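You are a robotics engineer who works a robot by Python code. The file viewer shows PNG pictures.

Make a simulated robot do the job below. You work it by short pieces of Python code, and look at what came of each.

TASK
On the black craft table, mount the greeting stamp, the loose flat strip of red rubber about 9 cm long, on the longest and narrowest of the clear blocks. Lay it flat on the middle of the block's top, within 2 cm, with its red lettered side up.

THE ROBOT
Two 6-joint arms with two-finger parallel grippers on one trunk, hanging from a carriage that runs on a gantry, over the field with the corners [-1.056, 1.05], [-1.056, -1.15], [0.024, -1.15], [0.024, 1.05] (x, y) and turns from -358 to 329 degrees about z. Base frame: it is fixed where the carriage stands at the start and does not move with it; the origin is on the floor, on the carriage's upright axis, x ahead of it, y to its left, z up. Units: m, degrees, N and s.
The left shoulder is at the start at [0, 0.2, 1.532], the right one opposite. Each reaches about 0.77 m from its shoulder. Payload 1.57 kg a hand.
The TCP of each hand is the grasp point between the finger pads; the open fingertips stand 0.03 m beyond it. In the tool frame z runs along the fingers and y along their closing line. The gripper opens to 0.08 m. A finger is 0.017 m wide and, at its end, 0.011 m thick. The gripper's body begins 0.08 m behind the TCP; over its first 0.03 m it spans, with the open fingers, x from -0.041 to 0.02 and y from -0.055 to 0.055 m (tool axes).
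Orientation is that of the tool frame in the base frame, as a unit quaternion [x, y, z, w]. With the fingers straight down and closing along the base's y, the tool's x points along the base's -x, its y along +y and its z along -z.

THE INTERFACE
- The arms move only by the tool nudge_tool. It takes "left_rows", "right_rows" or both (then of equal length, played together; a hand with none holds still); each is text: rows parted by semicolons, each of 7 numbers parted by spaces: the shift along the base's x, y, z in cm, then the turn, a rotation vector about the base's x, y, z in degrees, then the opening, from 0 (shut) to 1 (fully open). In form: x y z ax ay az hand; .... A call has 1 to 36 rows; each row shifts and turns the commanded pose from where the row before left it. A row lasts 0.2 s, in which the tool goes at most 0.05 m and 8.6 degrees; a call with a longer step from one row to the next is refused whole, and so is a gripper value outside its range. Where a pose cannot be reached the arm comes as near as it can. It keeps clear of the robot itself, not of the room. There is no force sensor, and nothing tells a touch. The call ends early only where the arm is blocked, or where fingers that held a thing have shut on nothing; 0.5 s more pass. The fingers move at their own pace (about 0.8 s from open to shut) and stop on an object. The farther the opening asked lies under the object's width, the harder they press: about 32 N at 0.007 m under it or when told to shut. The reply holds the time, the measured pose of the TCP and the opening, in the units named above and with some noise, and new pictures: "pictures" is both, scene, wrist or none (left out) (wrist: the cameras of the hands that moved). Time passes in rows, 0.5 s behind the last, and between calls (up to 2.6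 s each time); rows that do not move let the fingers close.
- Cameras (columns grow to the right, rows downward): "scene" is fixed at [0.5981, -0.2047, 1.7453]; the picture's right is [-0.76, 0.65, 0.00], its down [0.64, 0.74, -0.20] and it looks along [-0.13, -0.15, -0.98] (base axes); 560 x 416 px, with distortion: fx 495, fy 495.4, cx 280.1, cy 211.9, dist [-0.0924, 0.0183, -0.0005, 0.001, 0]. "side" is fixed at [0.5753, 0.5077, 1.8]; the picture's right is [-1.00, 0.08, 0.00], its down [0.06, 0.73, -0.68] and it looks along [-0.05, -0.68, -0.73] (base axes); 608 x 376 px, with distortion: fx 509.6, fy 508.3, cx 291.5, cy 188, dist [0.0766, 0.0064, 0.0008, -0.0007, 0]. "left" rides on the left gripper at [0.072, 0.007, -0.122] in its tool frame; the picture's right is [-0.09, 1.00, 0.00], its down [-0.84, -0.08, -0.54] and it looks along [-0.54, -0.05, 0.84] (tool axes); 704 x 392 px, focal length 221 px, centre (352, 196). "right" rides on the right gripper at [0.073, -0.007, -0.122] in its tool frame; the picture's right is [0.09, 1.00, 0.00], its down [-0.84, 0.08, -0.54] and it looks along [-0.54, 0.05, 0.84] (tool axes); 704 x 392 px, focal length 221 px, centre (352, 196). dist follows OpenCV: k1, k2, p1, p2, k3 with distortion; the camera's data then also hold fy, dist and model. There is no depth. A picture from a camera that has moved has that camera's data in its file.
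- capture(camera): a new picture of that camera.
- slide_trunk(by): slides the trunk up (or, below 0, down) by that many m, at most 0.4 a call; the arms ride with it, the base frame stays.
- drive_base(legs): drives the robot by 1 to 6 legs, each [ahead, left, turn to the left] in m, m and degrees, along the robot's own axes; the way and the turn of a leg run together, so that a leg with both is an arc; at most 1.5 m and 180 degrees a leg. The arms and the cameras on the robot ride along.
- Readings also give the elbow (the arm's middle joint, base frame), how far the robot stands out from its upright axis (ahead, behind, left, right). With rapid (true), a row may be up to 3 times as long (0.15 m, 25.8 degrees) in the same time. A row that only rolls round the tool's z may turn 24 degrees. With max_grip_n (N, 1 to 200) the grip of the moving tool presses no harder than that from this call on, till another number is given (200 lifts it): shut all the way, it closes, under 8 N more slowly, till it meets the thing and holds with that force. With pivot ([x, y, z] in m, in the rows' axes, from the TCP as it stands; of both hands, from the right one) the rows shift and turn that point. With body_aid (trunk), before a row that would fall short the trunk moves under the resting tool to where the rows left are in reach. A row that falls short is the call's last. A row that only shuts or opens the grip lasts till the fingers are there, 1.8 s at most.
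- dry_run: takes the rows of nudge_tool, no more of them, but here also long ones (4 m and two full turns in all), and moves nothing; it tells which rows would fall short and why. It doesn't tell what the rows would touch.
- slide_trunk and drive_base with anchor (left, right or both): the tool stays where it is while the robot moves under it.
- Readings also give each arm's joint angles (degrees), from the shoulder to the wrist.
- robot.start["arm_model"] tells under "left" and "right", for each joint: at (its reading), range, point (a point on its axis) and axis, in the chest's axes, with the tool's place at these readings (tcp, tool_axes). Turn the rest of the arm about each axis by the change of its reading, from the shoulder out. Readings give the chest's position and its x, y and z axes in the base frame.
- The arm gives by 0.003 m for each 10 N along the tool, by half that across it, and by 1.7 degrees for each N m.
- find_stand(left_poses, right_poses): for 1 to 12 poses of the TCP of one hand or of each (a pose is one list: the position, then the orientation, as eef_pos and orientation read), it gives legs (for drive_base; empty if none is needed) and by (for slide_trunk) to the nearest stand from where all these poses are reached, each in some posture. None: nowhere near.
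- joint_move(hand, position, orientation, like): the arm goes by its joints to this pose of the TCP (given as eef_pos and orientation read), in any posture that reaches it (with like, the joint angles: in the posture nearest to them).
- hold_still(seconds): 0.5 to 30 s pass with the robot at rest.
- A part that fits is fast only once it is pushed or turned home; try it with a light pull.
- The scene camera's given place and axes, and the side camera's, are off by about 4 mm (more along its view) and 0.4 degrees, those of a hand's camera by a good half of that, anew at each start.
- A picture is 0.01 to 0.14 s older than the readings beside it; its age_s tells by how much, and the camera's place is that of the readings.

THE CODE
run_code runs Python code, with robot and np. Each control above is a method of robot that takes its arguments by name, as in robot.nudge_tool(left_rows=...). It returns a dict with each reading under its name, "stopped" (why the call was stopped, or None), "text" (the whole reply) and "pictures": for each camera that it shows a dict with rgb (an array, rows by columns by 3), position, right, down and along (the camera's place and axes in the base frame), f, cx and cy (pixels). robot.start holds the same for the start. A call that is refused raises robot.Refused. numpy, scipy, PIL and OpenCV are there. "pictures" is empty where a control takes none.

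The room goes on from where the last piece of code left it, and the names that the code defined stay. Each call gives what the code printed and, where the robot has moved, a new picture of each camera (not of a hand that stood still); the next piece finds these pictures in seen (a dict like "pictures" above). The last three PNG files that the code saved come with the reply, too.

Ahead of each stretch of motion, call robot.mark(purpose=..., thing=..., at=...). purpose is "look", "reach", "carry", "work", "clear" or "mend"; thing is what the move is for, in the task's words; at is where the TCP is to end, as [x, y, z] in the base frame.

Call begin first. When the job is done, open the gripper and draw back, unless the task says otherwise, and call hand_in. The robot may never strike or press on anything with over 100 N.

Request:
begin()

```text
The code runs in /workdir/runs/start0.
t: 0.0
left_eef_pos: [0.3367, -0.0138, 0.9426]
left_orientation: [0.0, 1.0, 0.0, 0.0]
left_gripper_width: 0.0799
left_joint angles: [-32.3, 46.1, 0.0, 3.0, 0.0, -49.2, 32.3]
left_elbow: [0.2048, 0.0707, 1.3459]
right_eef_pos: [0.3091, -0.4549, 0.9414]
right_orientation: [-0.001, 1.0, 0.0, 0.0]
right_gripper_width: 0.0798
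right_joint angles: [39.5, 42.1, 0.0, 12.9, 0.0, -55.0, -39.5]
right_elbow: [0.1756, -0.3427, 1.3296]
trunk travel left (down, up): [-0.611, 0.025]
robot x, y, heading: [-0.0032, 0.0002, -0.1]
stands out: [0.387, 0.094, 0.287, 0.51]
chest position: [-0.0006, 0.0008, 1.5319]
chest axes: [[1.0, 0.0, 0.0], [0.0, 1.0, 0.0], [0.0, 0.0, 1.0]]
at 0 s; pictures: scene, right, left, side
```

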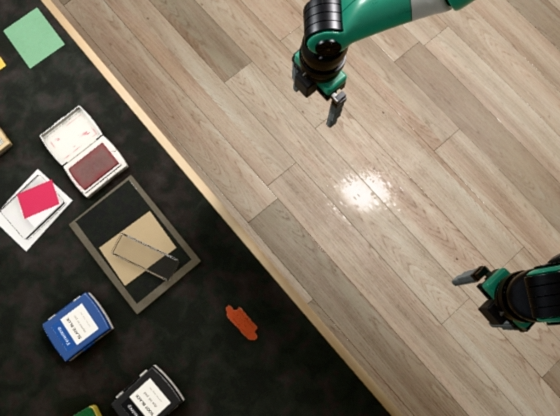

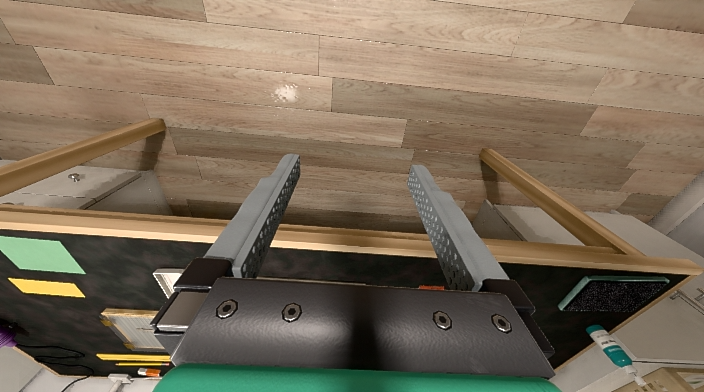

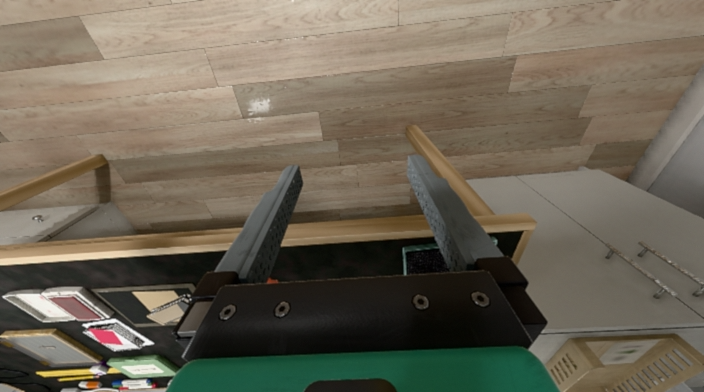

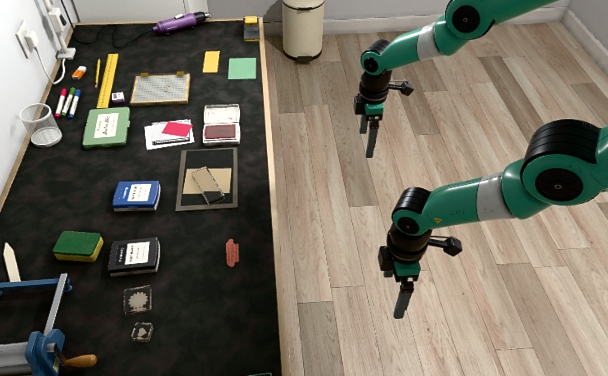

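```python
from PIL import Image
import cv2
S=robot.start
print(S.keys())
print(S['arm_model'])
for k,p in S['pictures'].items():
    print(k,{a:b for a,b in p.items() if a!='rgb'})
def crop(p,box,s,name):
    im=Image.fromarray(p['rgb']).crop(box)
    im=im.resize((im.width*s,im.height*s),Image.BICUBIC); im.save(name)
P=S['pictures']
crop(P['scene'],(60,160,290,360),5,'a.png')
crop(P['side'],(100,130,280,360),5,'b.png')
crop(P['side'],(0,0,304,376),3,'c.png')
```

```text
dict_keys(['stopped', 'text', 't', 'left_eef_pos', 'left_orientation', 'left_gripper_width', 'left_joint angles', 'left_elbow', 'right_eef_pos', 'right_orientation', 'right_gripper_width', 'right_joint angles', 'right_elbow', 'trunk travel left (down, up)', 'robot x, y, heading', 'stands out', 'chest position', 'chest axes', 'pictures', 'arm_model'])
{'left': {'at': [-32.34, 46.14, 0.0, 3.03, 0.0, -49.17, 32.34], 'range': [[-107.0, 107.0], [-66.0, 124.0], [0.0, 0.0], [2.0, 147.0], [-164.0, 164.0], [-55.0, 115.0], [-172.0, 172.0]], 'point': [[0.0, 0.1996, 0.0952], [0.0, 0.1996, 0.0], [0.0554, 0.1645, -0.0629], [0.2041, 0.0703, -0.1857], [0.2337, 0.0516, -0.2602], [0.3359, -0.0131, -0.3647], [0.3359, -0.0131, -0.4347]], 'axis': [[0.0, 0.0, 1.0], [-0.535, -0.8449, 0.0], [0.0, 0.0, 0.0], [-0.535, -0.8449, 0.0], [-0.6393, 0.4048, 0.6538], [-0.535, -0.8449, 0.0], [0.0, 0.0, 1.0]], 'slides': [False, False, False, False, False, False, False], 'tcp': [0.3359, -0.0131, -0.5897], 'tool_axes': [[-1.0, 0.0001, 0.0], [0.0001, 1.0, 0.0], [0.0, 0.0, -1.0]]}, 'right': {'at': [39.49, 42.05, 0.0, 12.95, 0.0, -55.0, -39.48], 'range': [[-107.0, 107.0], [-66.0, 124.0], [0.0, 0.0], [2.0, 147.0], [-164.0, 164.0], [-55.0, 115.0], [-172.0, 172.0]], 'point': [[0.0, -0.1996, 0.0952], [0.0, -0.1996, 0.0], [0.047, -0.2383, -0.0675],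 [0.1757, -0.3444, -0.2025], [0.2085, -0.3714, -0.273], [0.3096, -0.4546, -0.3647], [0.3096, -0.4546, -0.4347]], 'axis': [[0.0, 0.0, -1.0], [-0.6359, -0.7718, 0.0], [0.0, 0.0, 0.0], [-0.6359, -0.7718, 0.0], [0.6322, -0.5209, -0.5735], [-0.6358, -0.7718, 0.0001], [0.0, -0.0001, -1.0]], 'slides': [False, False, False, False, False, False, False], 'tcp': [0.3096, -0.4547, -0.5897], 'tool_axes': [[-1.0, 0.0, 0.0], [0.0, 1.0, -0.0001], [0.0, -0.0001, -1.0]]}}
scene {'position': array([ 0.5981, -0.2047,  1.7453]), 'right': array([-0.7594,  0.6506,  0.    ]), 'down': array([ 0.6371,  0.7436, -0.2028]), 'along': array([-0.1319, -0.154 , -0.9792]), 'f': 495.0, 'cx': 280.1, 'cy': 211.9, 'fy': 495.4, 'dist': array([-0.0924,  0.0183, -0.0005,  0.001 ,  0.    ]), 'model': 'radial', 'age_s': 0.114}
right {'position': array([ 0.2369, -0.4599,  1.0644]), 'right': array([-0.092 ,  0.9958, -0.0012]), 'down': array([0.8374, 0.078 , 0.5409]), 'along': array([ 0.5387,  0.0488, -0.8411]), 'f': 220.6, 'cx': 352.0, 'cy': 196.0, 'age_s': 0.116}
left {'position': array([ 0.2623, -0.0073,  1.0628]), 'right': array([9.320e-02, 9.956e-01, 3.000e-04]), 'down': array([ 0.8372, -0.0786,  0.5413]), 'along': array([ 0.539 , -0.0501, -0.8409]), 'f': 220.6, 'cx': 352.0, 'cy': 196.0, 'age_s': 0.128}
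side {'position': array([0.5753, 0.5077, 1.8   ]), 'right': array([-0.9969,  0.0793,  0.    ]), 'down': array([ 0.0583,  0.7323, -0.6785]), 'along': array([-0.0538, -0.6763, -0.7346]), 'f': 509.6, 'cx': 291.5, 'cy': 188.0, 'fy': 508.3, 'dist': array([ 0.0766,  0.0064,  0.0008, -0.0007,  0.    ]), 'model': 'radial', 'age_s': 0.118}
at 0 s; pictures: a.png, b.png, c.png
```

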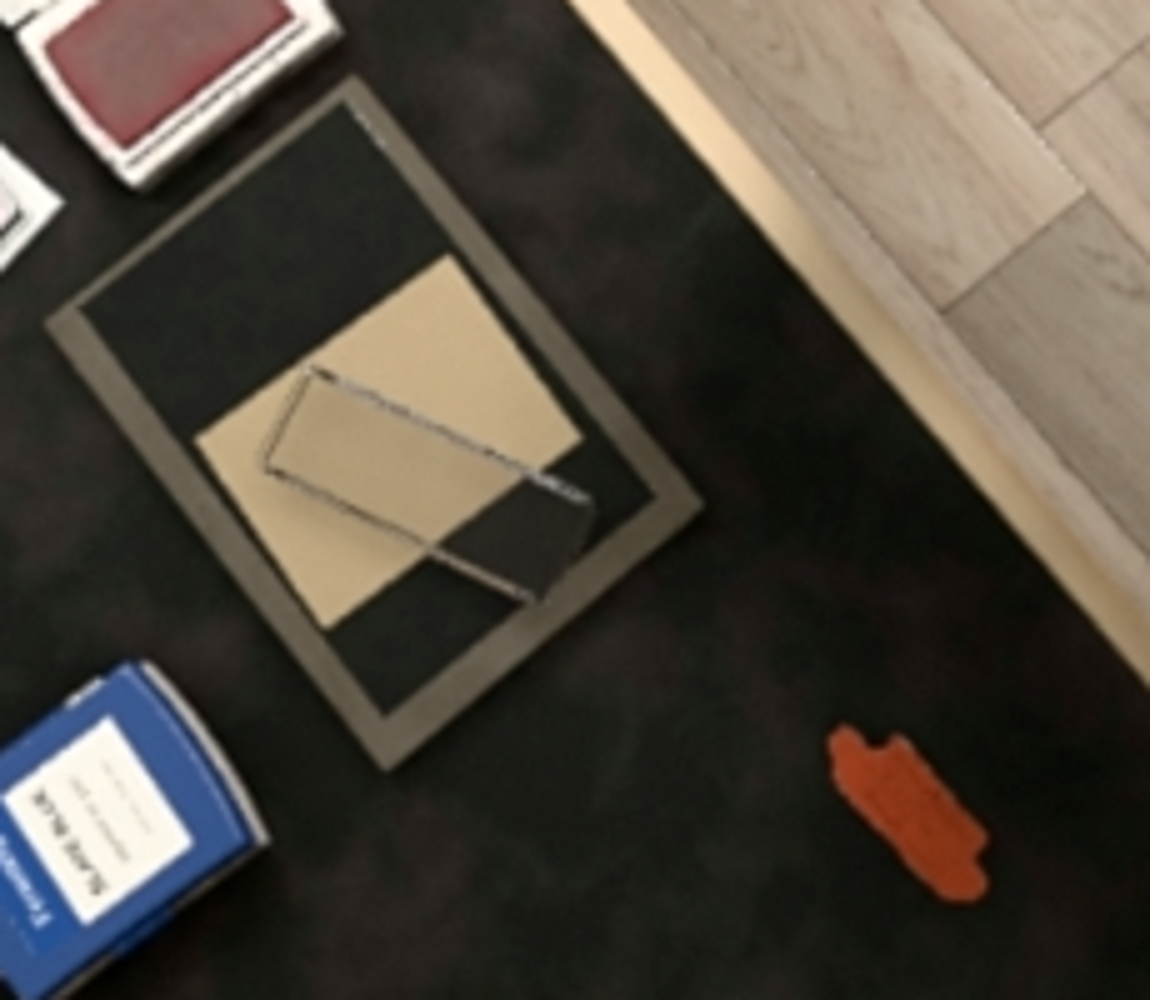

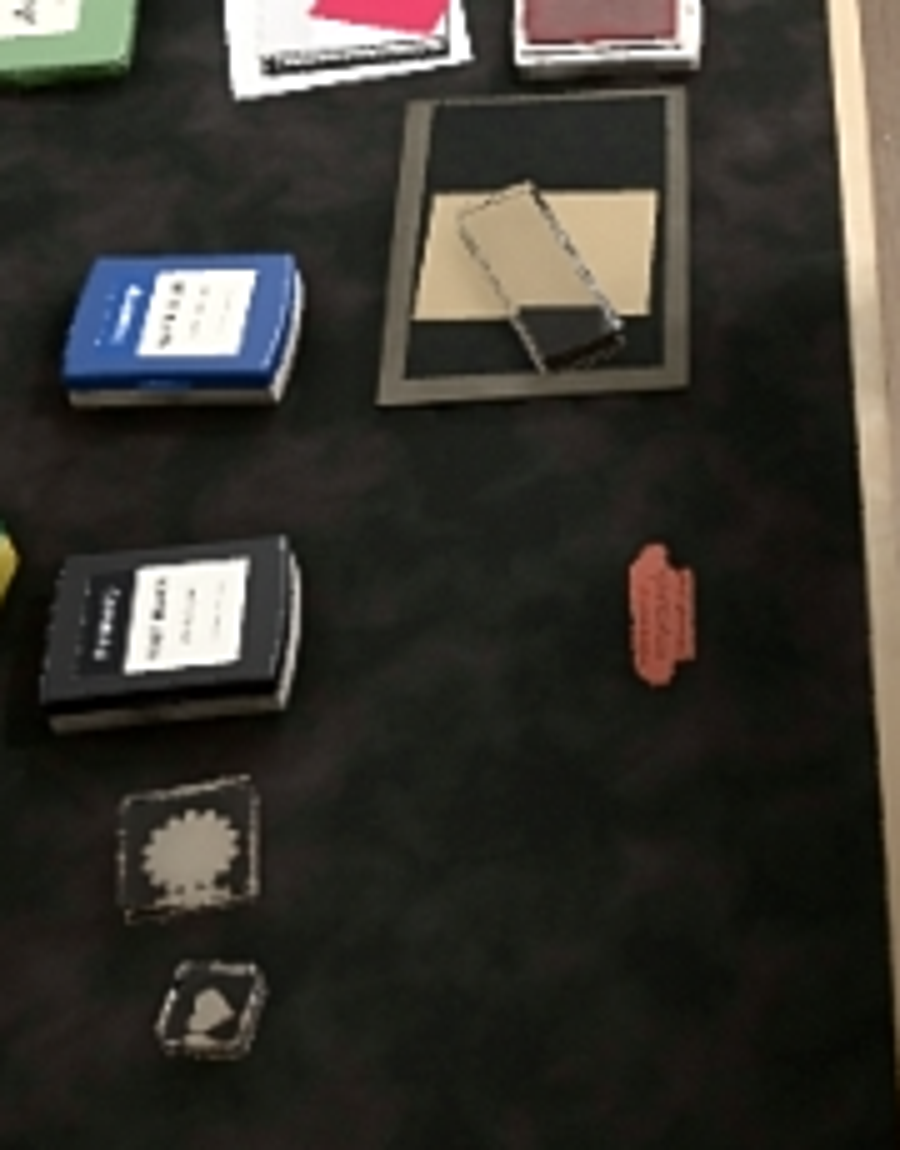

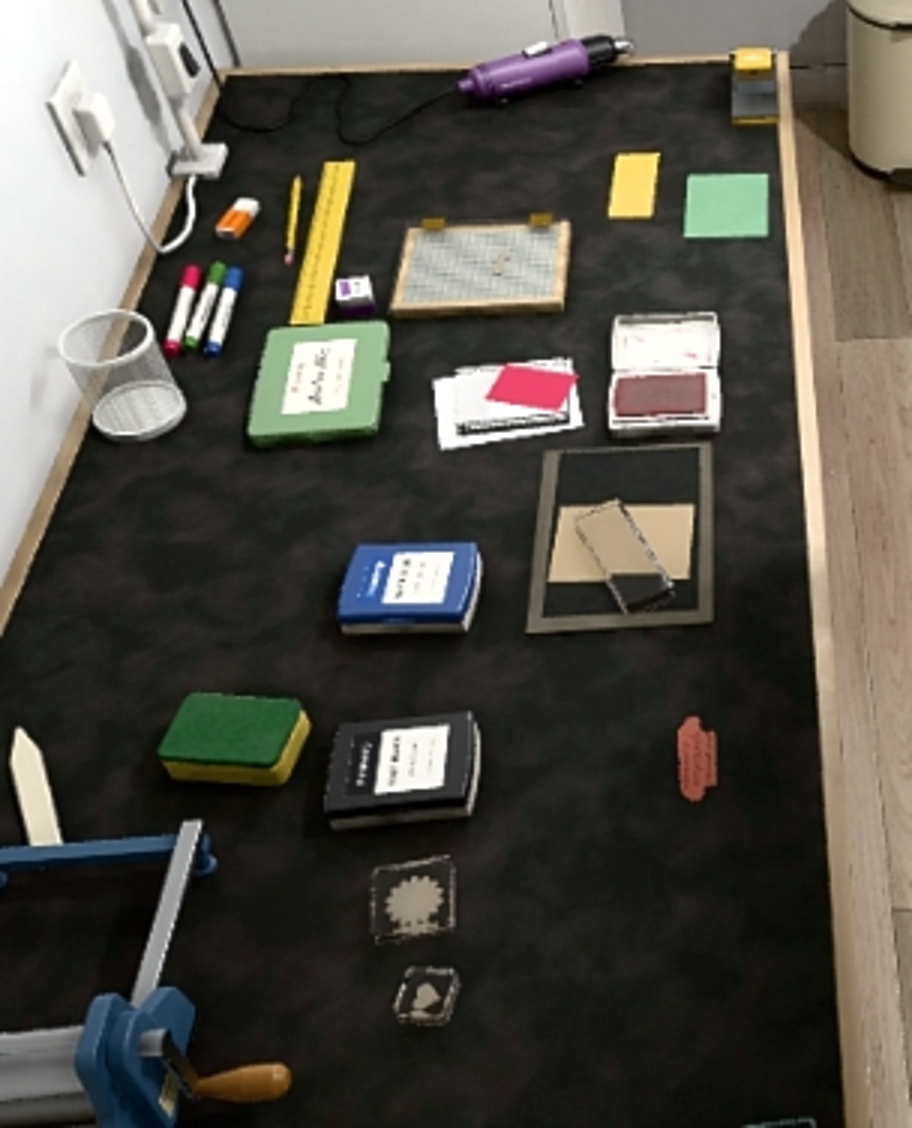

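```python
def ray(p,u,v):
    K=np.array([[p['f'],0,p['cx']],[0,p.get('fy',p['f']),p['cy']],[0,0,1.]])
    d=p.get('dist',None)
    x,y=cv2.undistortPoints(np.array([[[u,v]]],float),K,None if d is None else np.array(d,float))[0,0]
    r=x*np.array(p['right'])+y*np.array(p['down'])+np.array(p['along'])
    return np.array(p['position'],float),r/np.linalg.norm(r)
def tri(obs):
    A=np.zeros((3,3));b=np.zeros(3);R=[]
    for p,u,v in obs:
        o,r=ray(p,u,v);M=np.eye(3)-np.outer(r,r);A+=M;b+=M@o;R.append((o,M))
    x=np.linalg.solve(A,b)
    return x,[round(float(np.linalg.norm(M@(x-o))),4) for o,M in R]
def onz(p,u,v,z):
    o,r=ray(p,u,v);return o+r*(z-o[2])/r[2]
def proj(p,X):
    d=np.array(X,float).reshape(-1,3)-p['position']
    c=np.stack([d@p['right'],d@p['down'],d@p['along']],1)
    K=np.array([[p['f'],0,p['cx']],[0,p.get('fy',p['f']),p['cy']],[0,0,1.]])
    dd=p.get('dist',None)
    return cv2.projectPoints(c,np.zeros(3),np.zeros(3),K,np.zeros(5) if dd is None else np.array(dd,float))[0][:,0]
np.set_printoptions(precision=4,suppress=True)
def avg(cam,n=8):
    ps=[robot.capture(camera=cam)['pictures'][cam] for _ in range(n)]
    p=dict(ps[0]);p['rgb']=np.mean([q['rgb'].astype(float) for q in ps],0).round().astype(np.uint8);return p
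sc=avg('scene');sd=avg('side')
A=lambda x,y:(sc,60+(x+.5)/5-.5,160+(y+.5)/5-.5)
B=lambda x,y:(sd,100+(x+.5)/5-.5,130+(y+.5)/5-.5)
for n,a,b in [('mat1',(355,73),(688,87)),('mat2',(706,505),(690,388)),('mat3',(388,770),(377,405)),('mat4',(45,320),(408,100)),
 ('card1',(450,254),(657,190)),('card2',(583,438),(648,314)),('card3',(328,628),(412,318)),('card4',(195,440),(435,194)),
 ('blk1',(312,367),(530,182)),('blk2',(595,500),(625,325)),('blk3',(540,603),(540,360)),('blk4',(263,467),(457,210)),
 ('st1',(840,725),(655,543)),('st2',(975,895),(657,687)),('st3',(900,735),(692,570)),('st4',(990,835),(694,657))]:
    print(n,*tri([A(*a),B(*b)]))
crop(sc,(0,150,100,260),9,'a.png')
crop(P['right'],(540,255,700,335),6,'b.png')
crop(sc,(215,295,270,350),16,'c.png')
```

```text
mat1 [ 0.6485 -0.6194  0.7696] [0.0011, 0.0011]
mat2 [ 0.6493 -0.3863  0.7656] [0.0009, 0.0009]
mat3 [ 0.8119 -0.3863  0.7673] [0.0006, 0.0006]
mat4 [ 0.8108 -0.6202  0.7699] [0.0006, 0.0006]
card1 [ 0.6656 -0.5322  0.7713] [0.0, 0.0]
card2 [ 0.6707 -0.4385  0.7692] [0.0001, 0.0001]
card3 [ 0.7966 -0.4451  0.7697] [0.0012, 0.0012]
card4 [ 0.7912 -0.5397  0.7704] [0.0002, 0.0002]
blk1 [ 0.7345 -0.526   0.7892] [0.0003, 0.0003]
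blk2 [ 0.6806 -0.4111  0.7914] [0.0, 0.0]
blk3 [ 0.724  -0.395   0.7855] [0.0016, 0.0016]
blk4 [ 0.7737 -0.507   0.789 ] [0.0005, 0.0005]
st1 [ 0.6656 -0.2852  0.7643] [0.0012, 0.0012]
st2 [ 0.6662 -0.2012  0.7599] [0.0003, 0.0003]
st3 [ 0.6487 -0.2671  0.7639] [0.0004, 0.0004]
st4 [ 0.6474 -0.2149  0.7632] [0.0003, 0.0003]
at 0 s; pictures: a.png, b.png, c.png
```

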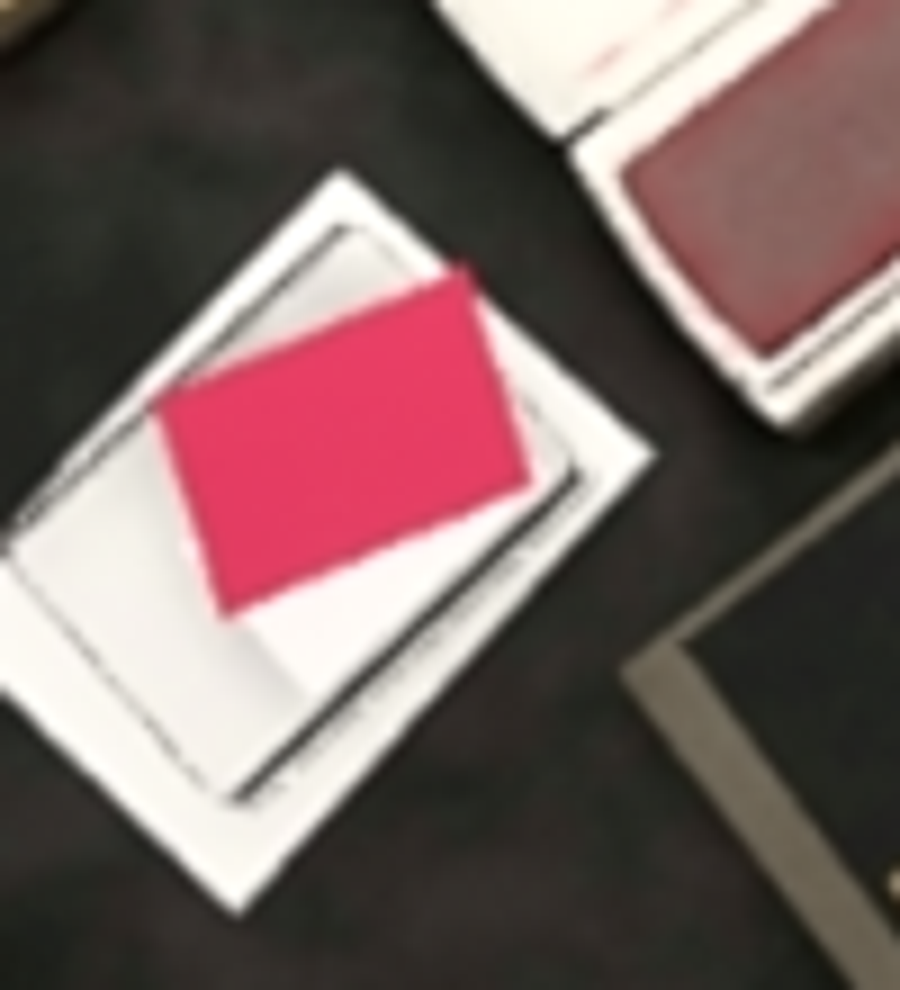

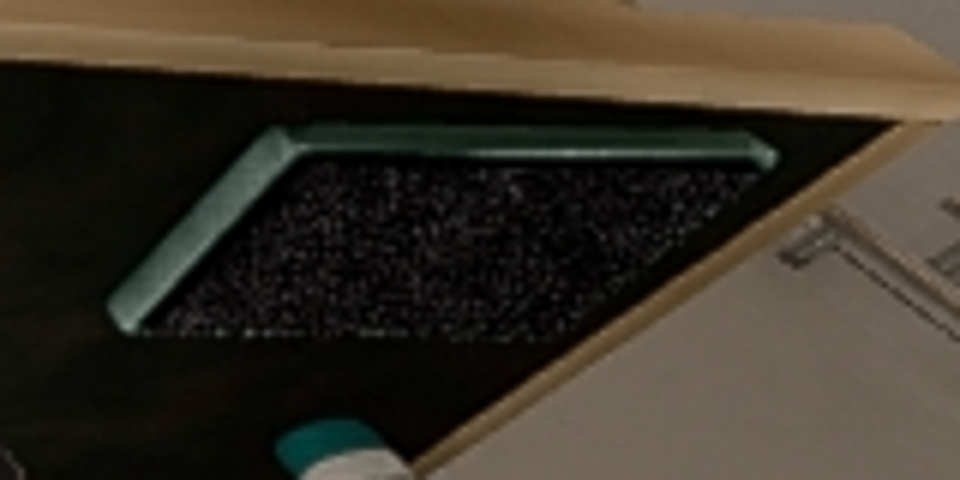

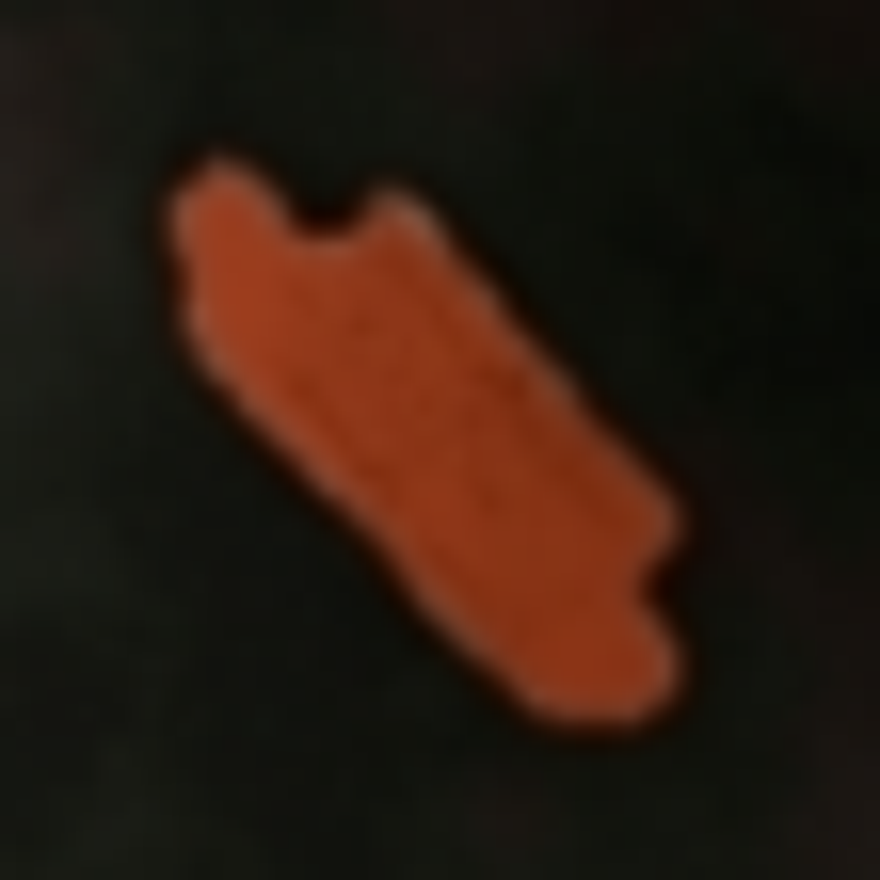

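```python
from scipy.spatial.transform import Rotation as Rot
from scipy.optimize import least_squares
c=[onz(sc,(x+.5)/9-.5,150+(y+.5)/9-.5,0.78) for x,y in [(355,220),(585,465),(225,808),(0,545)]]
print('other block',[np.linalg.norm(c[i]-c[i-1]) for i in range(4)])
AM=S['arm_model']
def fk(h,q):
    m=AM[h];R=np.eye(3);t=np.zeros(3);pts=[]
    for i in range(7):
        a=np.array(m['axis'][i]);p=np.array(m['point'][i]);pts.append(R@p+t)
        if np.linalg.norm(a)<.5: continue
        Ri=Rot.from_rotvec(a/np.linalg.norm(a)*np.radians(q[i]-m['at'][i])).as_matrix()
        t=t+R@(p-Ri@p);R=R@Ri
    return R@np.array(m['tcp'])+t,R@np.array(m['tool_axes']).T,pts
def ik(h,pos,R,chest,head,q0):
    C=Rot.from_euler('z',head,degrees=True).as_matrix()
    p=C.T@(np.array(pos)-chest);Rr=C.T@R
    idx=[0,1,3,4,5,6];rg=np.array(AM[h]['range'])[idx]
    def full(x):
        q=np.zeros(7);q[idx]=x;return q
    def f(x):
        a,b,_=fk(h,full(x));return np.r_[(a-p),0.2*Rot.from_matrix(b@Rr.T).as_rotvec()]
    r=least_squares(f,np.clip(np.array(q0,float)[idx],rg[:,0]+.1,rg[:,1]-.1),bounds=(rg[:,0],rg[:,1]),xtol=1e-12,ftol=1e-12,gtol=1e-14)
    return full(r.x),np.linalg.norm(r.fun)
def toolR(th,yaw,s):
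    t=np.radians(th);z=np.array([0,-np.sin(t),-np.cos(t)]);y=np.array([s,0,0.]);x=np.cross(y,z)
    return Rot.from_euler('z',yaw,degrees=True).as_matrix()@np.stack([x,y,z],1)
G=np.array([.663,-.242,.762]);Pl=np.array([.728,-.46,.789])
for th in (0,10,18,25):
    poses=[list(X-0.03*toolR(th,yw,1)[:,2])+list(Rot.from_matrix(toolR(th,yw,1)).as_quat()) for X,yw in((G,0),(Pl,25))]
    for k in('left_poses','right_poses'):
        try:
            r=robot.find_stand(**{k:[[float(v) for v in p] for p in poses]});print(th,k,r['text'] if r else r)
        except Exception as e: print(e)
for th in (17,20):
  for s in (1,-1):
    for cy in(-.22,-.3,-.38):
        ch=np.array([.02,cy,1.22]);print(th,s,cy)
        for X,yw in((G+[0,0,.1],0),(G,0),(Pl+[0,0,.05],25),(Pl,25)):
            R=toolR(th,yw,s)
            best=min([ik('left',X-0.03*R[:,2],R,ch,-85,[80,50,0,40,a,80,b]) for a in(150,-150) for b in(-90,90)],key=lambda r:r[1])
            print('   ',best[0].round(1),round(best[1],4))
```

```text
other block [np.float64(0.10863238245974541), np.float64(0.08372811000329994), np.float64(0.11029520453212656), np.float64(0.08540102876664493)]
0 left_poses legs: None
by: None
0 right_poses legs: None
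by: None
10 left_poses legs: None
by: None
10 right_poses legs: None
by: None
18 left_poses legs: None
by: None
18 right_poses legs: [[0.0209, -0.375, 0.0], [0.0, 0.0, 90.0]]
by: -0.4
25 left_poses legs: None
by: None
25 right_poses legs: [[0.021, -0.15, 0.0], [0.0, 0.0, 60.0]]
by: -0.4
17 1 -0.22
    [  89.8   42.4    0.    73.8 -159.9  115.    94.2] 0.0193
    [  89.5   36.8    0.    63.3 -162.7  101.    88.7] 0.0
    [  65.1   60.5    0.    32.5 -164.    81.4  133.7] 0.0136
    [  64.2   68.2    0.     2.9 -164.    58.4  128.9] 0.0089
17 1 -0.3
    [  99.7   46.6    0.    65.4 -160.7  115.    83.1] 0.0197
    [  99.5   40.3    0.    56.6 -163.3  100.9   78.1] 0.0
    [  73.2   50.3    0.    54.6 -164.    94.4  129.3] 0.0085
    [  73.2   50.3    0.    42.4 -164.    82.7  126. ] 0.0082
17 1 -0.38
    [ 107.    51.7    0.    57.2 -164.   115.    73.9] 0.0125
    [ 107.    48.7    0.    39.9 -164.    94.9   68.5] 0.0155
    [  81.8   47.2    0.    61.3 -164.   100.   122.1] 0.0029
    [  81.9   46.1    0.    51.5 -164.    89.4  119. ] 0.0037
17 -1 -0.22
    [  89.8   42.4    0.    73.8 -159.9  115.   -85.8] 0.0193
    [  89.5   36.8    0.    63.3 -162.7  101.   -91.3] 0.0
    [  65.1   60.5    0.    32.5 -164.    81.4  -46.3] 0.0136
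    [  64.2   68.2    0.     2.9 -164.    58.4  -51.1] 0.0089
17 -1 -0.3
    [  99.7   46.6    0.    65.4 -160.7  115.   -96.9] 0.0197
    [  99.5   40.3    0.    56.6 -163.3  100.9 -101.9] 0.0
    [  73.2   50.3    0.    54.6 -164.    94.4  -50.7] 0.0085
    [  73.2   50.3    0.    42.4 -164.    82.7  -54. ] 0.0082
17 -1 -0.38
    [ 107.    51.7    0.    57.2 -164.   115.  -106.1] 0.0125
    [ 107.    48.7    0.    39.9 -164.    94.9 -111.5] 0.0155
    [  81.8   47.2    0.    61.3 -164.   100.   -57.9] 0.0029
    [  81.9   46.1    0.    51.5 -164.    89.4  -61. ] 0.0037
20 1 -0.22
    [  91.4   42.1    0.    73.6 -156.6  115.    94. ] 0.0168
    [  91.2   37.1    0.    61.8 -159.8  100.4   87.3] 0.0
    [  65.2   55.3    0.    43.1 -164.    84.3  135. ] 0.0066
    [  64.3   67.5    0.     3.9 -163.6   57.9  128.6] 0.0
20 1 -0.3
    [ 101.2   46.9    0.    64.1 -157.6  115.    82.7] 0.0173
    [ 101.1   41.3    0.    53.7 -160.5  100.1   76.5] 0.0
    [  73.3   48.1    0.    58.7 -164.    94.4  129.7] 0.0002
    [  73.2   47.3    0.    48.3 -164.    83.5  126.6] 0.0
20 1 -0.38
    [ 107.    52.7    0.    55.1 -163.6  115.    73.7] 0.0185
    [ 107.    51.6    0.    33.4 -164.    92.7   67.5] 0.0191
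    [  82.8   45.6    0.    63.8 -162.    99.5  121.8] 0.0
    [  82.8   44.2    0.    54.4 -162.3   89.3  118.5] 0.0
20 -1 -0.22
    [  91.4   42.1    0.    73.6 -156.6  115.   -86. ] 0.0168
    [  91.2   37.1    0.    61.8 -159.8  100.4  -92.7] 0.0
    [  65.2   55.3    0.    43.1 -164.    84.3  -45. ] 0.0066
    [  64.3   67.5    0.     3.9 -163.6   57.9  -51.4] 0.0
20 -1 -0.3
    [ 101.2   46.9    0.    64.1 -157.6  115.   -97.3] 0.0173
    [ 101.1   41.3    0.    53.7 -160.5  100.1 -103.5] 0.0
    [  73.3   48.1    0.    58.7 -164.    94.4  -50.3] 0.0002
    [  73.2   47.3    0.    48.3 -164.    83.5  -53.4] 0.0
20 -1 -0.38
    [ 107.    52.7    0.    55.1 -163.6  115.  -106.3] 0.0185
    [ 107.    51.6    0.    33.4 -164.    92.7 -112.5] 0.0191
    [  82.8   45.6    0.    63.8 -162.    99.5  -58.2] 0.0
    [  82.8   44.2    0.    54.4 -162.3   89.3  -61.5] 0.0
at 0 s; pictures: scene, side
```

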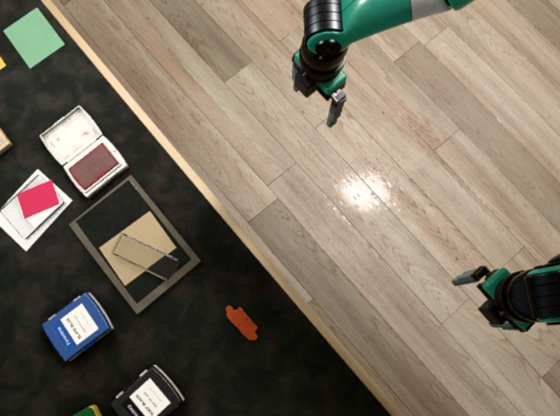

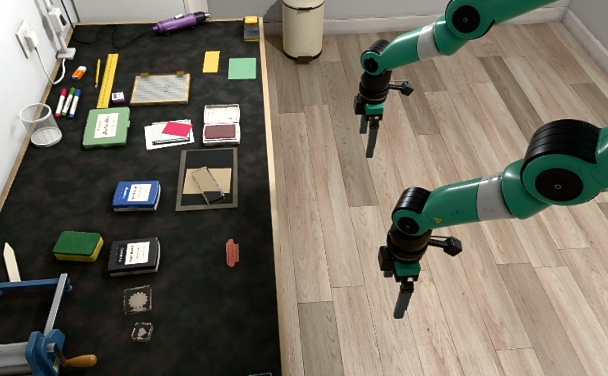

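```python
res=[]
for th in (17,18,20):
  for cz in (1.22,1.26):
    for cy in(-.33,-.37,-.41):
        ch=np.array([.02,cy,cz]);print(th,cz,cy)
        for X,yw in((G+[0,0,.05],0),(G,0),(Pl+[0,0,.04],25),(Pl,25)):
            R=toolR(th,yw,-1)
            best=min([ik('right',X-0.03*R[:,2],R,ch,80,[80,50,0,40,a,80,b]) for a in(150,-150) for b in(-90,90)],key=lambda r:r[1])
            print('   ',best[0].round(1),round(best[1],4))
```

```text
17 1.22 -0.33
    [ 56.2  49.1   0.   51.2 163.8 106.7 110. ] 0.0
    [ 55.9  50.6   0.   35.7 164.   93.3 114.1] 0.0017
    [ 82.9  47.4   0.   58.6 164.   97.5  58.9] 0.0031
    [ 82.8  46.7   0.   50.2 164.   88.8  61.4] 0.0036
17 1.22 -0.37
    [ 51.7  55.4   0.   37.8 164.  100.9 116.3] 0.0028
    [ 51.6  61.5   0.   12.1 164.   81.1 121.7] 0.0058
    [ 78.4  47.2   0.   59.  164.   99.   63.1] 0.0009
    [ 78.3  46.5   0.   50.8 164.   90.4  65.6] 0.0015
17 1.22 -0.41
    [ 47.5  66.4   0.   13.6 164.   88.2 123.9] 0.0083
    [ 47.6  61.5   0.   13.2 164.   80.5 125.3] 0.0181
    [ 73.8  47.9   0.   57.6 163.7  99.5  67.6] 0.0
    [ 73.8  47.3   0.   49.2 163.9  90.9  70.2] 0.0
17 1.26 -0.33
    [ 56.   49.8   0.   39.9 164.   96.5 113.1] 0.0014
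    [ 56.1  56.2   0.   13.9 164.   76.5 118.3] 0.0056
    [ 82.8  46.7   0.   50.2 164.   88.8  61.4] 0.0036
    [ 83.   48.7   0.   36.3 164.   77.4  64.5] 0.0023
17 1.26 -0.37
    [ 51.6  63.5   0.    9.9 164.   81.5 121.7] 0.004
    [ 51.8  56.9   0.   13.4 164.   75.5 122.5] 0.0165
    [ 78.3  46.5   0.   50.8 164.   90.4  65.6] 0.0015
    [ 78.5  48.2   0.   37.6 164.   79.3  68.6] 0.0006
17 1.26 -0.41
    [ 47.5  62.5   0.   13.2 164.   82.1 125.1] 0.0158
    [ 47.7  57.4   0.   13.3 164.   74.4 126.3] 0.0291
    [ 73.8  47.3   0.   49.2 163.9  90.9  70.2] 0.0
    [ 73.8  49.4   0.   35.1 163.6  79.3  73.5] 0.0
18 1.22 -0.33
    [ 55.7  49.6   0.   49.8 162.9 106.3 110.5] 0.0
    [ 55.7  51.7   0.   33.1 163.6  92.4 114.7] 0.0
    [ 82.9  46.8   0.   59.6 164.   97.5  58.8] 0.0
    [ 82.8  46.    0.   51.4 164.   88.9  61.3] 0.0005
18 1.22 -0.37
    [ 51.6  56.8   0.   34.7 164.   99.8 116.8] 0.0
    [ 51.5  60.7   0.   14.1 164.   82.5 121.5] 0.0062
    [ 78.1  46.7   0.   59.8 163.3  98.9  63.2] 0.0
    [ 78.1  45.9   0.   51.7 163.5  90.3  65.8] 0.0
18 1.22 -0.41
    [ 47.4  66.2   0.   14.1 164.   88.7 123.9] 0.008
    [ 47.5  61.3   0.   13.8 164.   81.2 125.3] 0.0191
    [ 73.3  47.5   0.   58.1 162.7  99.4  67.9] 0.0
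    [ 73.3  46.9   0.   49.7 162.9  90.8  70.6] 0.0
18 1.26 -0.33
    [ 55.7  50.7   0.   37.8 163.6  95.8 113.7] 0.0
    [ 55.8  56.    0.   14.4 163.4  77.  118.8] 0.007
    [ 82.8  46.    0.   51.4 164.   88.9  61.3] 0.0005
    [ 82.9  47.7   0.   38.5 163.8  78.   64.4] 0.0
18 1.26 -0.37
    [ 51.5  61.8   0.   13.9 164.   83.9 121.2] 0.0037
    [ 51.7  56.5   0.   14.3 164.   76.3 122.4] 0.0178
    [ 78.1  45.9   0.   51.7 163.5  90.3  65.8] 0.0
    [ 78.1  47.5   0.   38.8 163.2  79.5  69. ] 0.0
18 1.26 -0.41
    [ 47.5  62.3   0.   13.8 164.   82.7 125. ] 0.0166
    [ 47.6  57.2   0.   13.8 164.   75.  126.2] 0.0304
    [ 73.3  46.9   0.   49.7 162.9  90.8  70.6] 0.0
    [ 73.3  48.9   0.   35.8 162.6  79.4  74.1] 0.0
20 1.22 -0.33
    [ 54.8  50.8   0.   46.6 161.3 105.4 111.5] 0.0
    [ 54.8  54.7   0.   26.  162.   89.5 116.7] 0.0
    [ 82.   45.7   0.   61.1 162.1  97.1  59.3] 0.0
    [ 82.   44.9   0.   53.1 162.3  88.7  62. ] 0.0
20 1.22 -0.37
    [ 50.8  59.6   0.   27.7 162.5  97.1 118.6] 0.0
    [ 50.8  60.4   0.   14.4 162.7  83.1 122.3] 0.0095
    [ 77.1  45.8   0.   61.  161.3  98.5  63.7] 0.0
    [ 77.1  45.    0.   53.  161.5  90.1  66.6] 0.0
20 1.22 -0.41
    [ 47.   66.    0.   14.4 163.4  89.3 124.2] 0.0107
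    [ 47.1  61.    0.   14.4 163.5  82.  125.5] 0.0223
    [ 72.4  46.7   0.   59.  160.7  99.1  68.5] 0.0
    [ 72.4  46.1   0.   50.7 161.   90.5  71.4] 0.0
20 1.26 -0.33
    [ 54.8  52.8   0.   32.6 161.9  94.  115.3] 0.0
    [ 54.9  55.8   0.   14.4 161.7  77.4 119.9] 0.01
    [ 82.   44.9   0.   53.1 162.3  88.7  62. ] 0.0
    [ 82.   46.2   0.   40.7 161.9  78.1  65.4] 0.0
20 1.26 -0.37
    [ 50.8  61.4   0.   14.4 162.7  84.6 122. ] 0.0069
    [ 50.9  56.4   0.   14.4 162.6  76.8 123.3] 0.0212
    [ 77.1  45.    0.   53.  161.5  90.1  66.6] 0.0
    [ 77.1  46.4   0.   40.4 161.2  79.5  70.1] 0.0
20 1.26 -0.41
    [ 47.1  62.    0.   14.4 163.5  83.5 125.2] 0.0198
    [ 47.3  57.    0.   14.4 163.5  75.8 126.5] 0.0338
    [ 72.4  46.1   0.   50.7 161.   90.5  71.4] 0.0
    [ 72.4  48.    0.   37.  160.6  79.5  75.3] 0.0
at 0 s; pictures: none, as the robot has not moved
```

```python
ch=np.array([.02,-.31,1.21])
for X,yw in((G+[0,0,.06],0),(G,0),(Pl+[0,0,.04],25),(Pl,25)):
    R=toolR(20,yw,1);b=ik('right',X-0.03*R[:,2],R,ch,80,[70,50,0,40,160,90,-90]);print(b[0].round(1),round(b[1],4))
th=np.radians(80.1);V=np.array([[np.sin(th),-(1-np.cos(th))],[1-np.cos(th),np.sin(th)]])/th
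al=np.linalg.solve(V,[0.021+0.002,-0.31]);print(al)
robot.mark(purpose='reach',thing='greeting stamp',at=[0.523,-0.085,0.941])
r1=robot.drive_base(legs=[[float(al[0]),float(al[1]),80.1]]);print(r1['text'])
```

```text
[ 57.   48.6   0.   56.  160.2 111.5 -73.1] 0.0
[ 57.   48.9   0.   40.7 161.5  97.4 -68.1] 0.0
[  84.4   46.4    0.    62.1  162.5   98.  -123.4] 0.0
[  84.4   45.3    0.    54.7  162.7   89.9 -120.9] 0.0
[-0.1976 -0.2739]
t: 3.8
left_eef_pos: [0.0959, 0.0209, 0.9421]
left_orientation: [-0.632, 0.775, 0.0, 0.0]
left_gripper_width: 0.0799
left_joint angles: [-32.3, 46.1, 0.0, 3.0, 0.0, -49.2, 32.3]
left_elbow: [-0.0145, -0.0884, 1.3463]
right_eef_pos: [0.5237, -0.0906, 0.9417]
right_orientation: [-0.633, 0.775, 0.0, 0.0]
right_gripper_width: 0.0798
right_joint angles: [39.5, 42.1, 0.0, 12.9, 0.0, -55.0, -39.5]
right_elbow: [0.3882, -0.2017, 1.3304]
trunk travel left (down, up): [-0.611, 0.025]
robot x, y, heading: [0.0145, -0.3027, 78.5]
stands out: [0.387, 0.094, 0.287, 0.51]
chest position: [0.0147, -0.3055, 1.5305]
chest axes: [[0.1992, 0.98, 0.0], [-0.98, 0.1992, 0.0001], [0.0001, 0.0, 1.0]]
cut short: leg 1
at 4 s; pictures: scene, right, left, side
```

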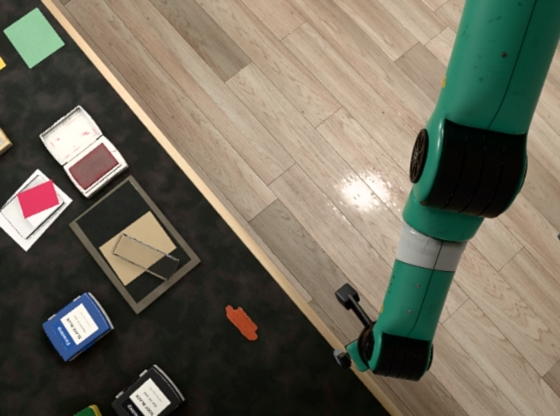

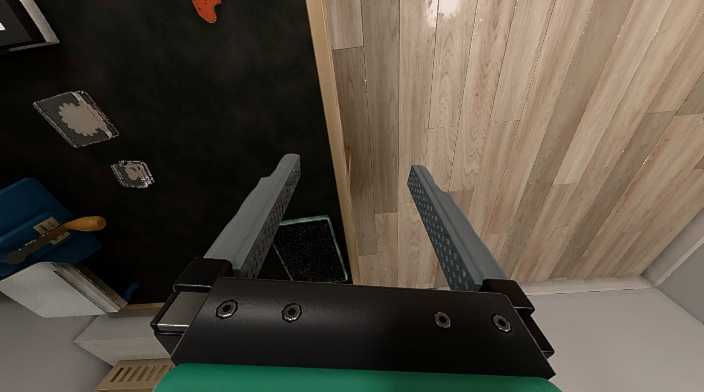

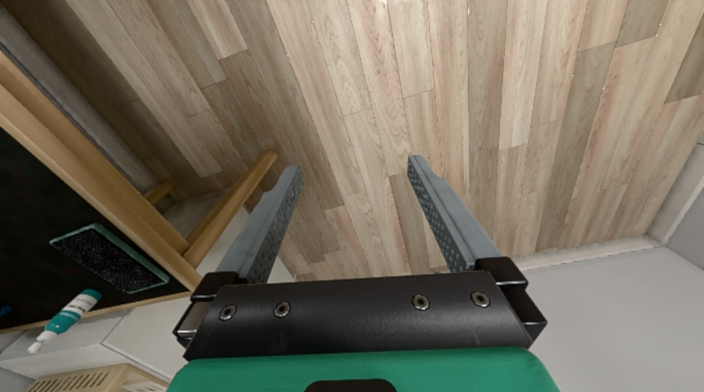

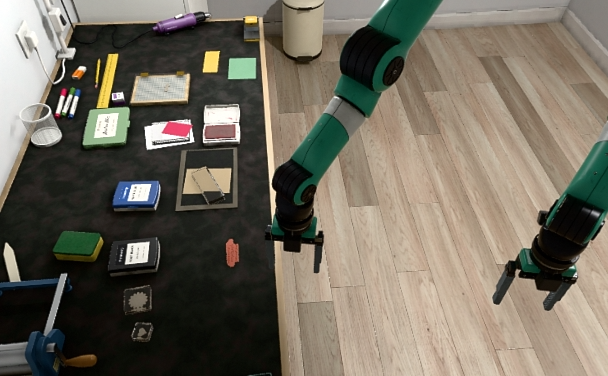

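```python
def avg(cam,n=8):
    ps=[robot.capture(camera=cam)['pictures'][cam] for _ in range(n)]
    p=dict(ps[0]);p['rgb']=np.mean([q['rgb'].astype(float) for q in ps],0).round().astype(np.uint8)
    for k in('position','right','down','along'):p[k]=np.mean([q[k] for q in ps],0)
    p['sd']=np.std([q['position'] for q in ps],0)
    return p
w1=avg('right');sd1=avg('side');sc1=avg('scene');print(w1['position'],w1['sd'])
for cz in(1.21,1.23):
  ch=np.array([.0147,-.304,cz]);print(cz)
  for X,yw in((G+[0,0,.07],0),(G+[0,0,.04],0),(G,0),(Pl+[0,0,.04],25),(Pl,25)):
    R=toolR(20,yw,1);b=ik('right',X-0.03*R[:,2],R,ch,78.5,[70,50,0,40,160,90,-90]);print(b[0].round(1),round(b[1],4))
R=toolR(20,0,1);ch=np.array([.0147,-.304,1.21])
qg=ik('right',G+[0,0,.04]-0.03*R[:,2],R,ch,78.5,[70,50,0,40,160,90,-90])[0]
q0=np.array(r1['right_joint angles']);C=Rot.from_euler('z',78.5,degrees=True).as_matrix()
for s in np.linspace(0,1,9):
    a,b,_=fk('right',q0+(qg-q0)*s);print(C@a+[.0147,-.304,1.531])
```

```text
[ 0.5165 -0.1636  1.0644] [0. 0. 0.]
1.21
[ 55.8  50.5   0.   54.5 160.1 111.7 -73.7] 0.0
[ 55.8  49.9   0.   48.4 160.9 105.5 -71.3] 0.0
[ 55.8  51.4   0.   35.5 161.5  94.7 -67.6] 0.0
[  82.9   48.1    0.    58.7  162.6   96.4 -123. ] 0.0
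[  82.9   47.2    0.    50.9  162.7   88.  -120.3] 0.0
1.23
[ 55.8  50.    0.   50.7 160.7 107.7 -72.1] 0.0
[ 55.8  50.2   0.   43.  161.3 100.6 -69.6] 0.0
[ 55.8  55.8   0.   21.2 161.5  85.2 -64.4] 0.0
[  82.9   47.4    0.    55.2  162.7   92.4 -121.7] 0.0
[  82.9   47.5    0.    45.4  162.5   83.1 -118.8] 0.0
[ 0.5222 -0.0912  0.9415]
[0.5991 0.0042 0.9912]
[0.6939 0.0393 1.0806]
[0.7785 0.0025 1.171 ]
[ 0.8288 -0.0848  1.2266]
[ 0.8339 -0.1805  1.2326]
[ 0.7984 -0.2444  1.2012]
[ 0.7361 -0.258   1.1633]
[ 0.663  -0.2317  1.1512]
at 4 s; pictures: none, as the robot has not moved
```

```python
Rg=toolR(20,0,1)
robot.mark(purpose='reach',thing='greeting stamp',at=[0.663,-0.232,1.15])
r2=robot.joint_move(hand='right',position=[0.663,-0.232,1.15],orientation=[float(v) for v in Rot.from_matrix(Rg).as_quat()],like=[float(v) for v in qg]);print(r2['text'])
```

```text
t: 7.6
left_eef_pos: [0.096, 0.0207, 0.9421]
left_orientation: [-0.632, 0.775, 0.0, 0.0]
left_gripper_width: 0.0799
left_joint angles: [-32.3, 46.1, 0.0, 3.1, 0.0, -49.2, 32.3]
left_elbow: [-0.0145, -0.0884, 1.3463]
right_eef_pos: [0.6624, -0.2332, 1.1492]
right_orientation: [0.696, 0.696, -0.123, 0.126]
right_gripper_width: 0.0798
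right_joint angles: [55.6, 49.3, 0.0, 49.2, 160.6, 105.6, -71.2]
right_elbow: [0.4426, -0.2467, 1.3586]
trunk travel left (down, up): [-0.611, 0.025]
robot x, y, heading: [0.0145, -0.3028, 78.5]
stands out: [0.387, 0.094, 0.287, 0.674]
chest position: [0.0147, -0.3056, 1.5305]
chest axes: [[0.1993, 0.9799, 0.0], [-0.9799, 0.1993, 0.0], [0.0, 0.0, 1.0]]
at 8 s; pictures: scene, right, side
```

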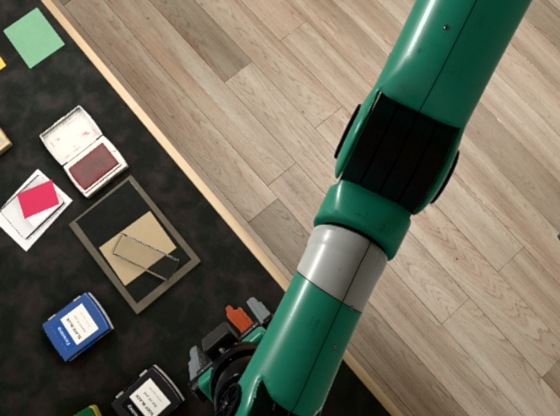

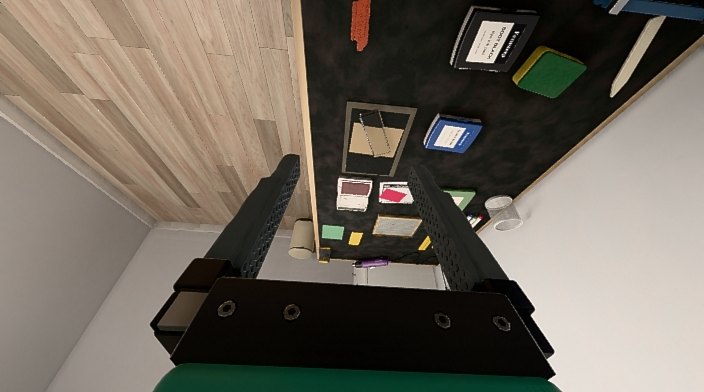

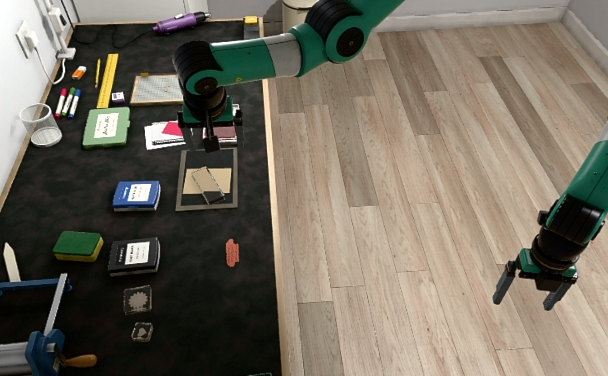

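```python
w2=avg('right');sd2=avg('side');sc2=avg('scene')
print(proj(w2,[[0.6493,-0.3863,0.7656],[0.8119,-0.3863,0.7673],[0.6656,-0.2852,0.7643]]),proj(w1,[[0.6662,-0.2012,0.7599]]))
robot.mark(purpose='reach',thing='greeting stamp',at=[0.6624,-0.233,0.829])
r3=robot.slide_trunk(by=-0.32);print(r3['text'])
w3=avg('right');sd3=avg('side');sc3=avg('scene')
crop(w3,(260,70,470,290),5,'a.png')
crop(w2,(310,0,450,190),6,'b.png')
```

```text
[[344.8453  98.1423]
 [415.8598 105.7448]
 [356.8571  47.7672]] [[213.6381  30.9745]]
t: 11.7
left_eef_pos: [0.0949, 0.0229, 0.6229]
left_orientation: [-0.632, 0.775, 0.0, 0.0]
left_gripper_width: 0.0799
left_joint angles: [-32.3, 46.3, 0.0, 2.8, 0.0, -49.1, 32.3]
left_elbow: [-0.013, -0.086, 1.0259]
right_eef_pos: [0.663, -0.2314, 0.8318]
right_orientation: [0.696, 0.696, -0.123, 0.126]
right_gripper_width: 0.0798
right_joint angles: [55.6, 49.4, 0.0, 49.1, 160.6, 105.7, -71.2]
right_elbow: [0.4445, -0.2457, 1.039]
trunk travel left (down, up): [-0.291, 0.345]
robot x, y, heading: [0.0145, -0.3028, 78.5]
stands out: [0.388, 0.094, 0.287, 0.674]
chest position: [0.016, -0.3049, 1.2119]
chest axes: [[0.1993, 0.9799, -0.0001], [-0.9799, 0.1993, 0.0], [0.0001, 0.0001, 1.0]]
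at 12 s; pictures: scene, right, left, side, a.png, b.png
```

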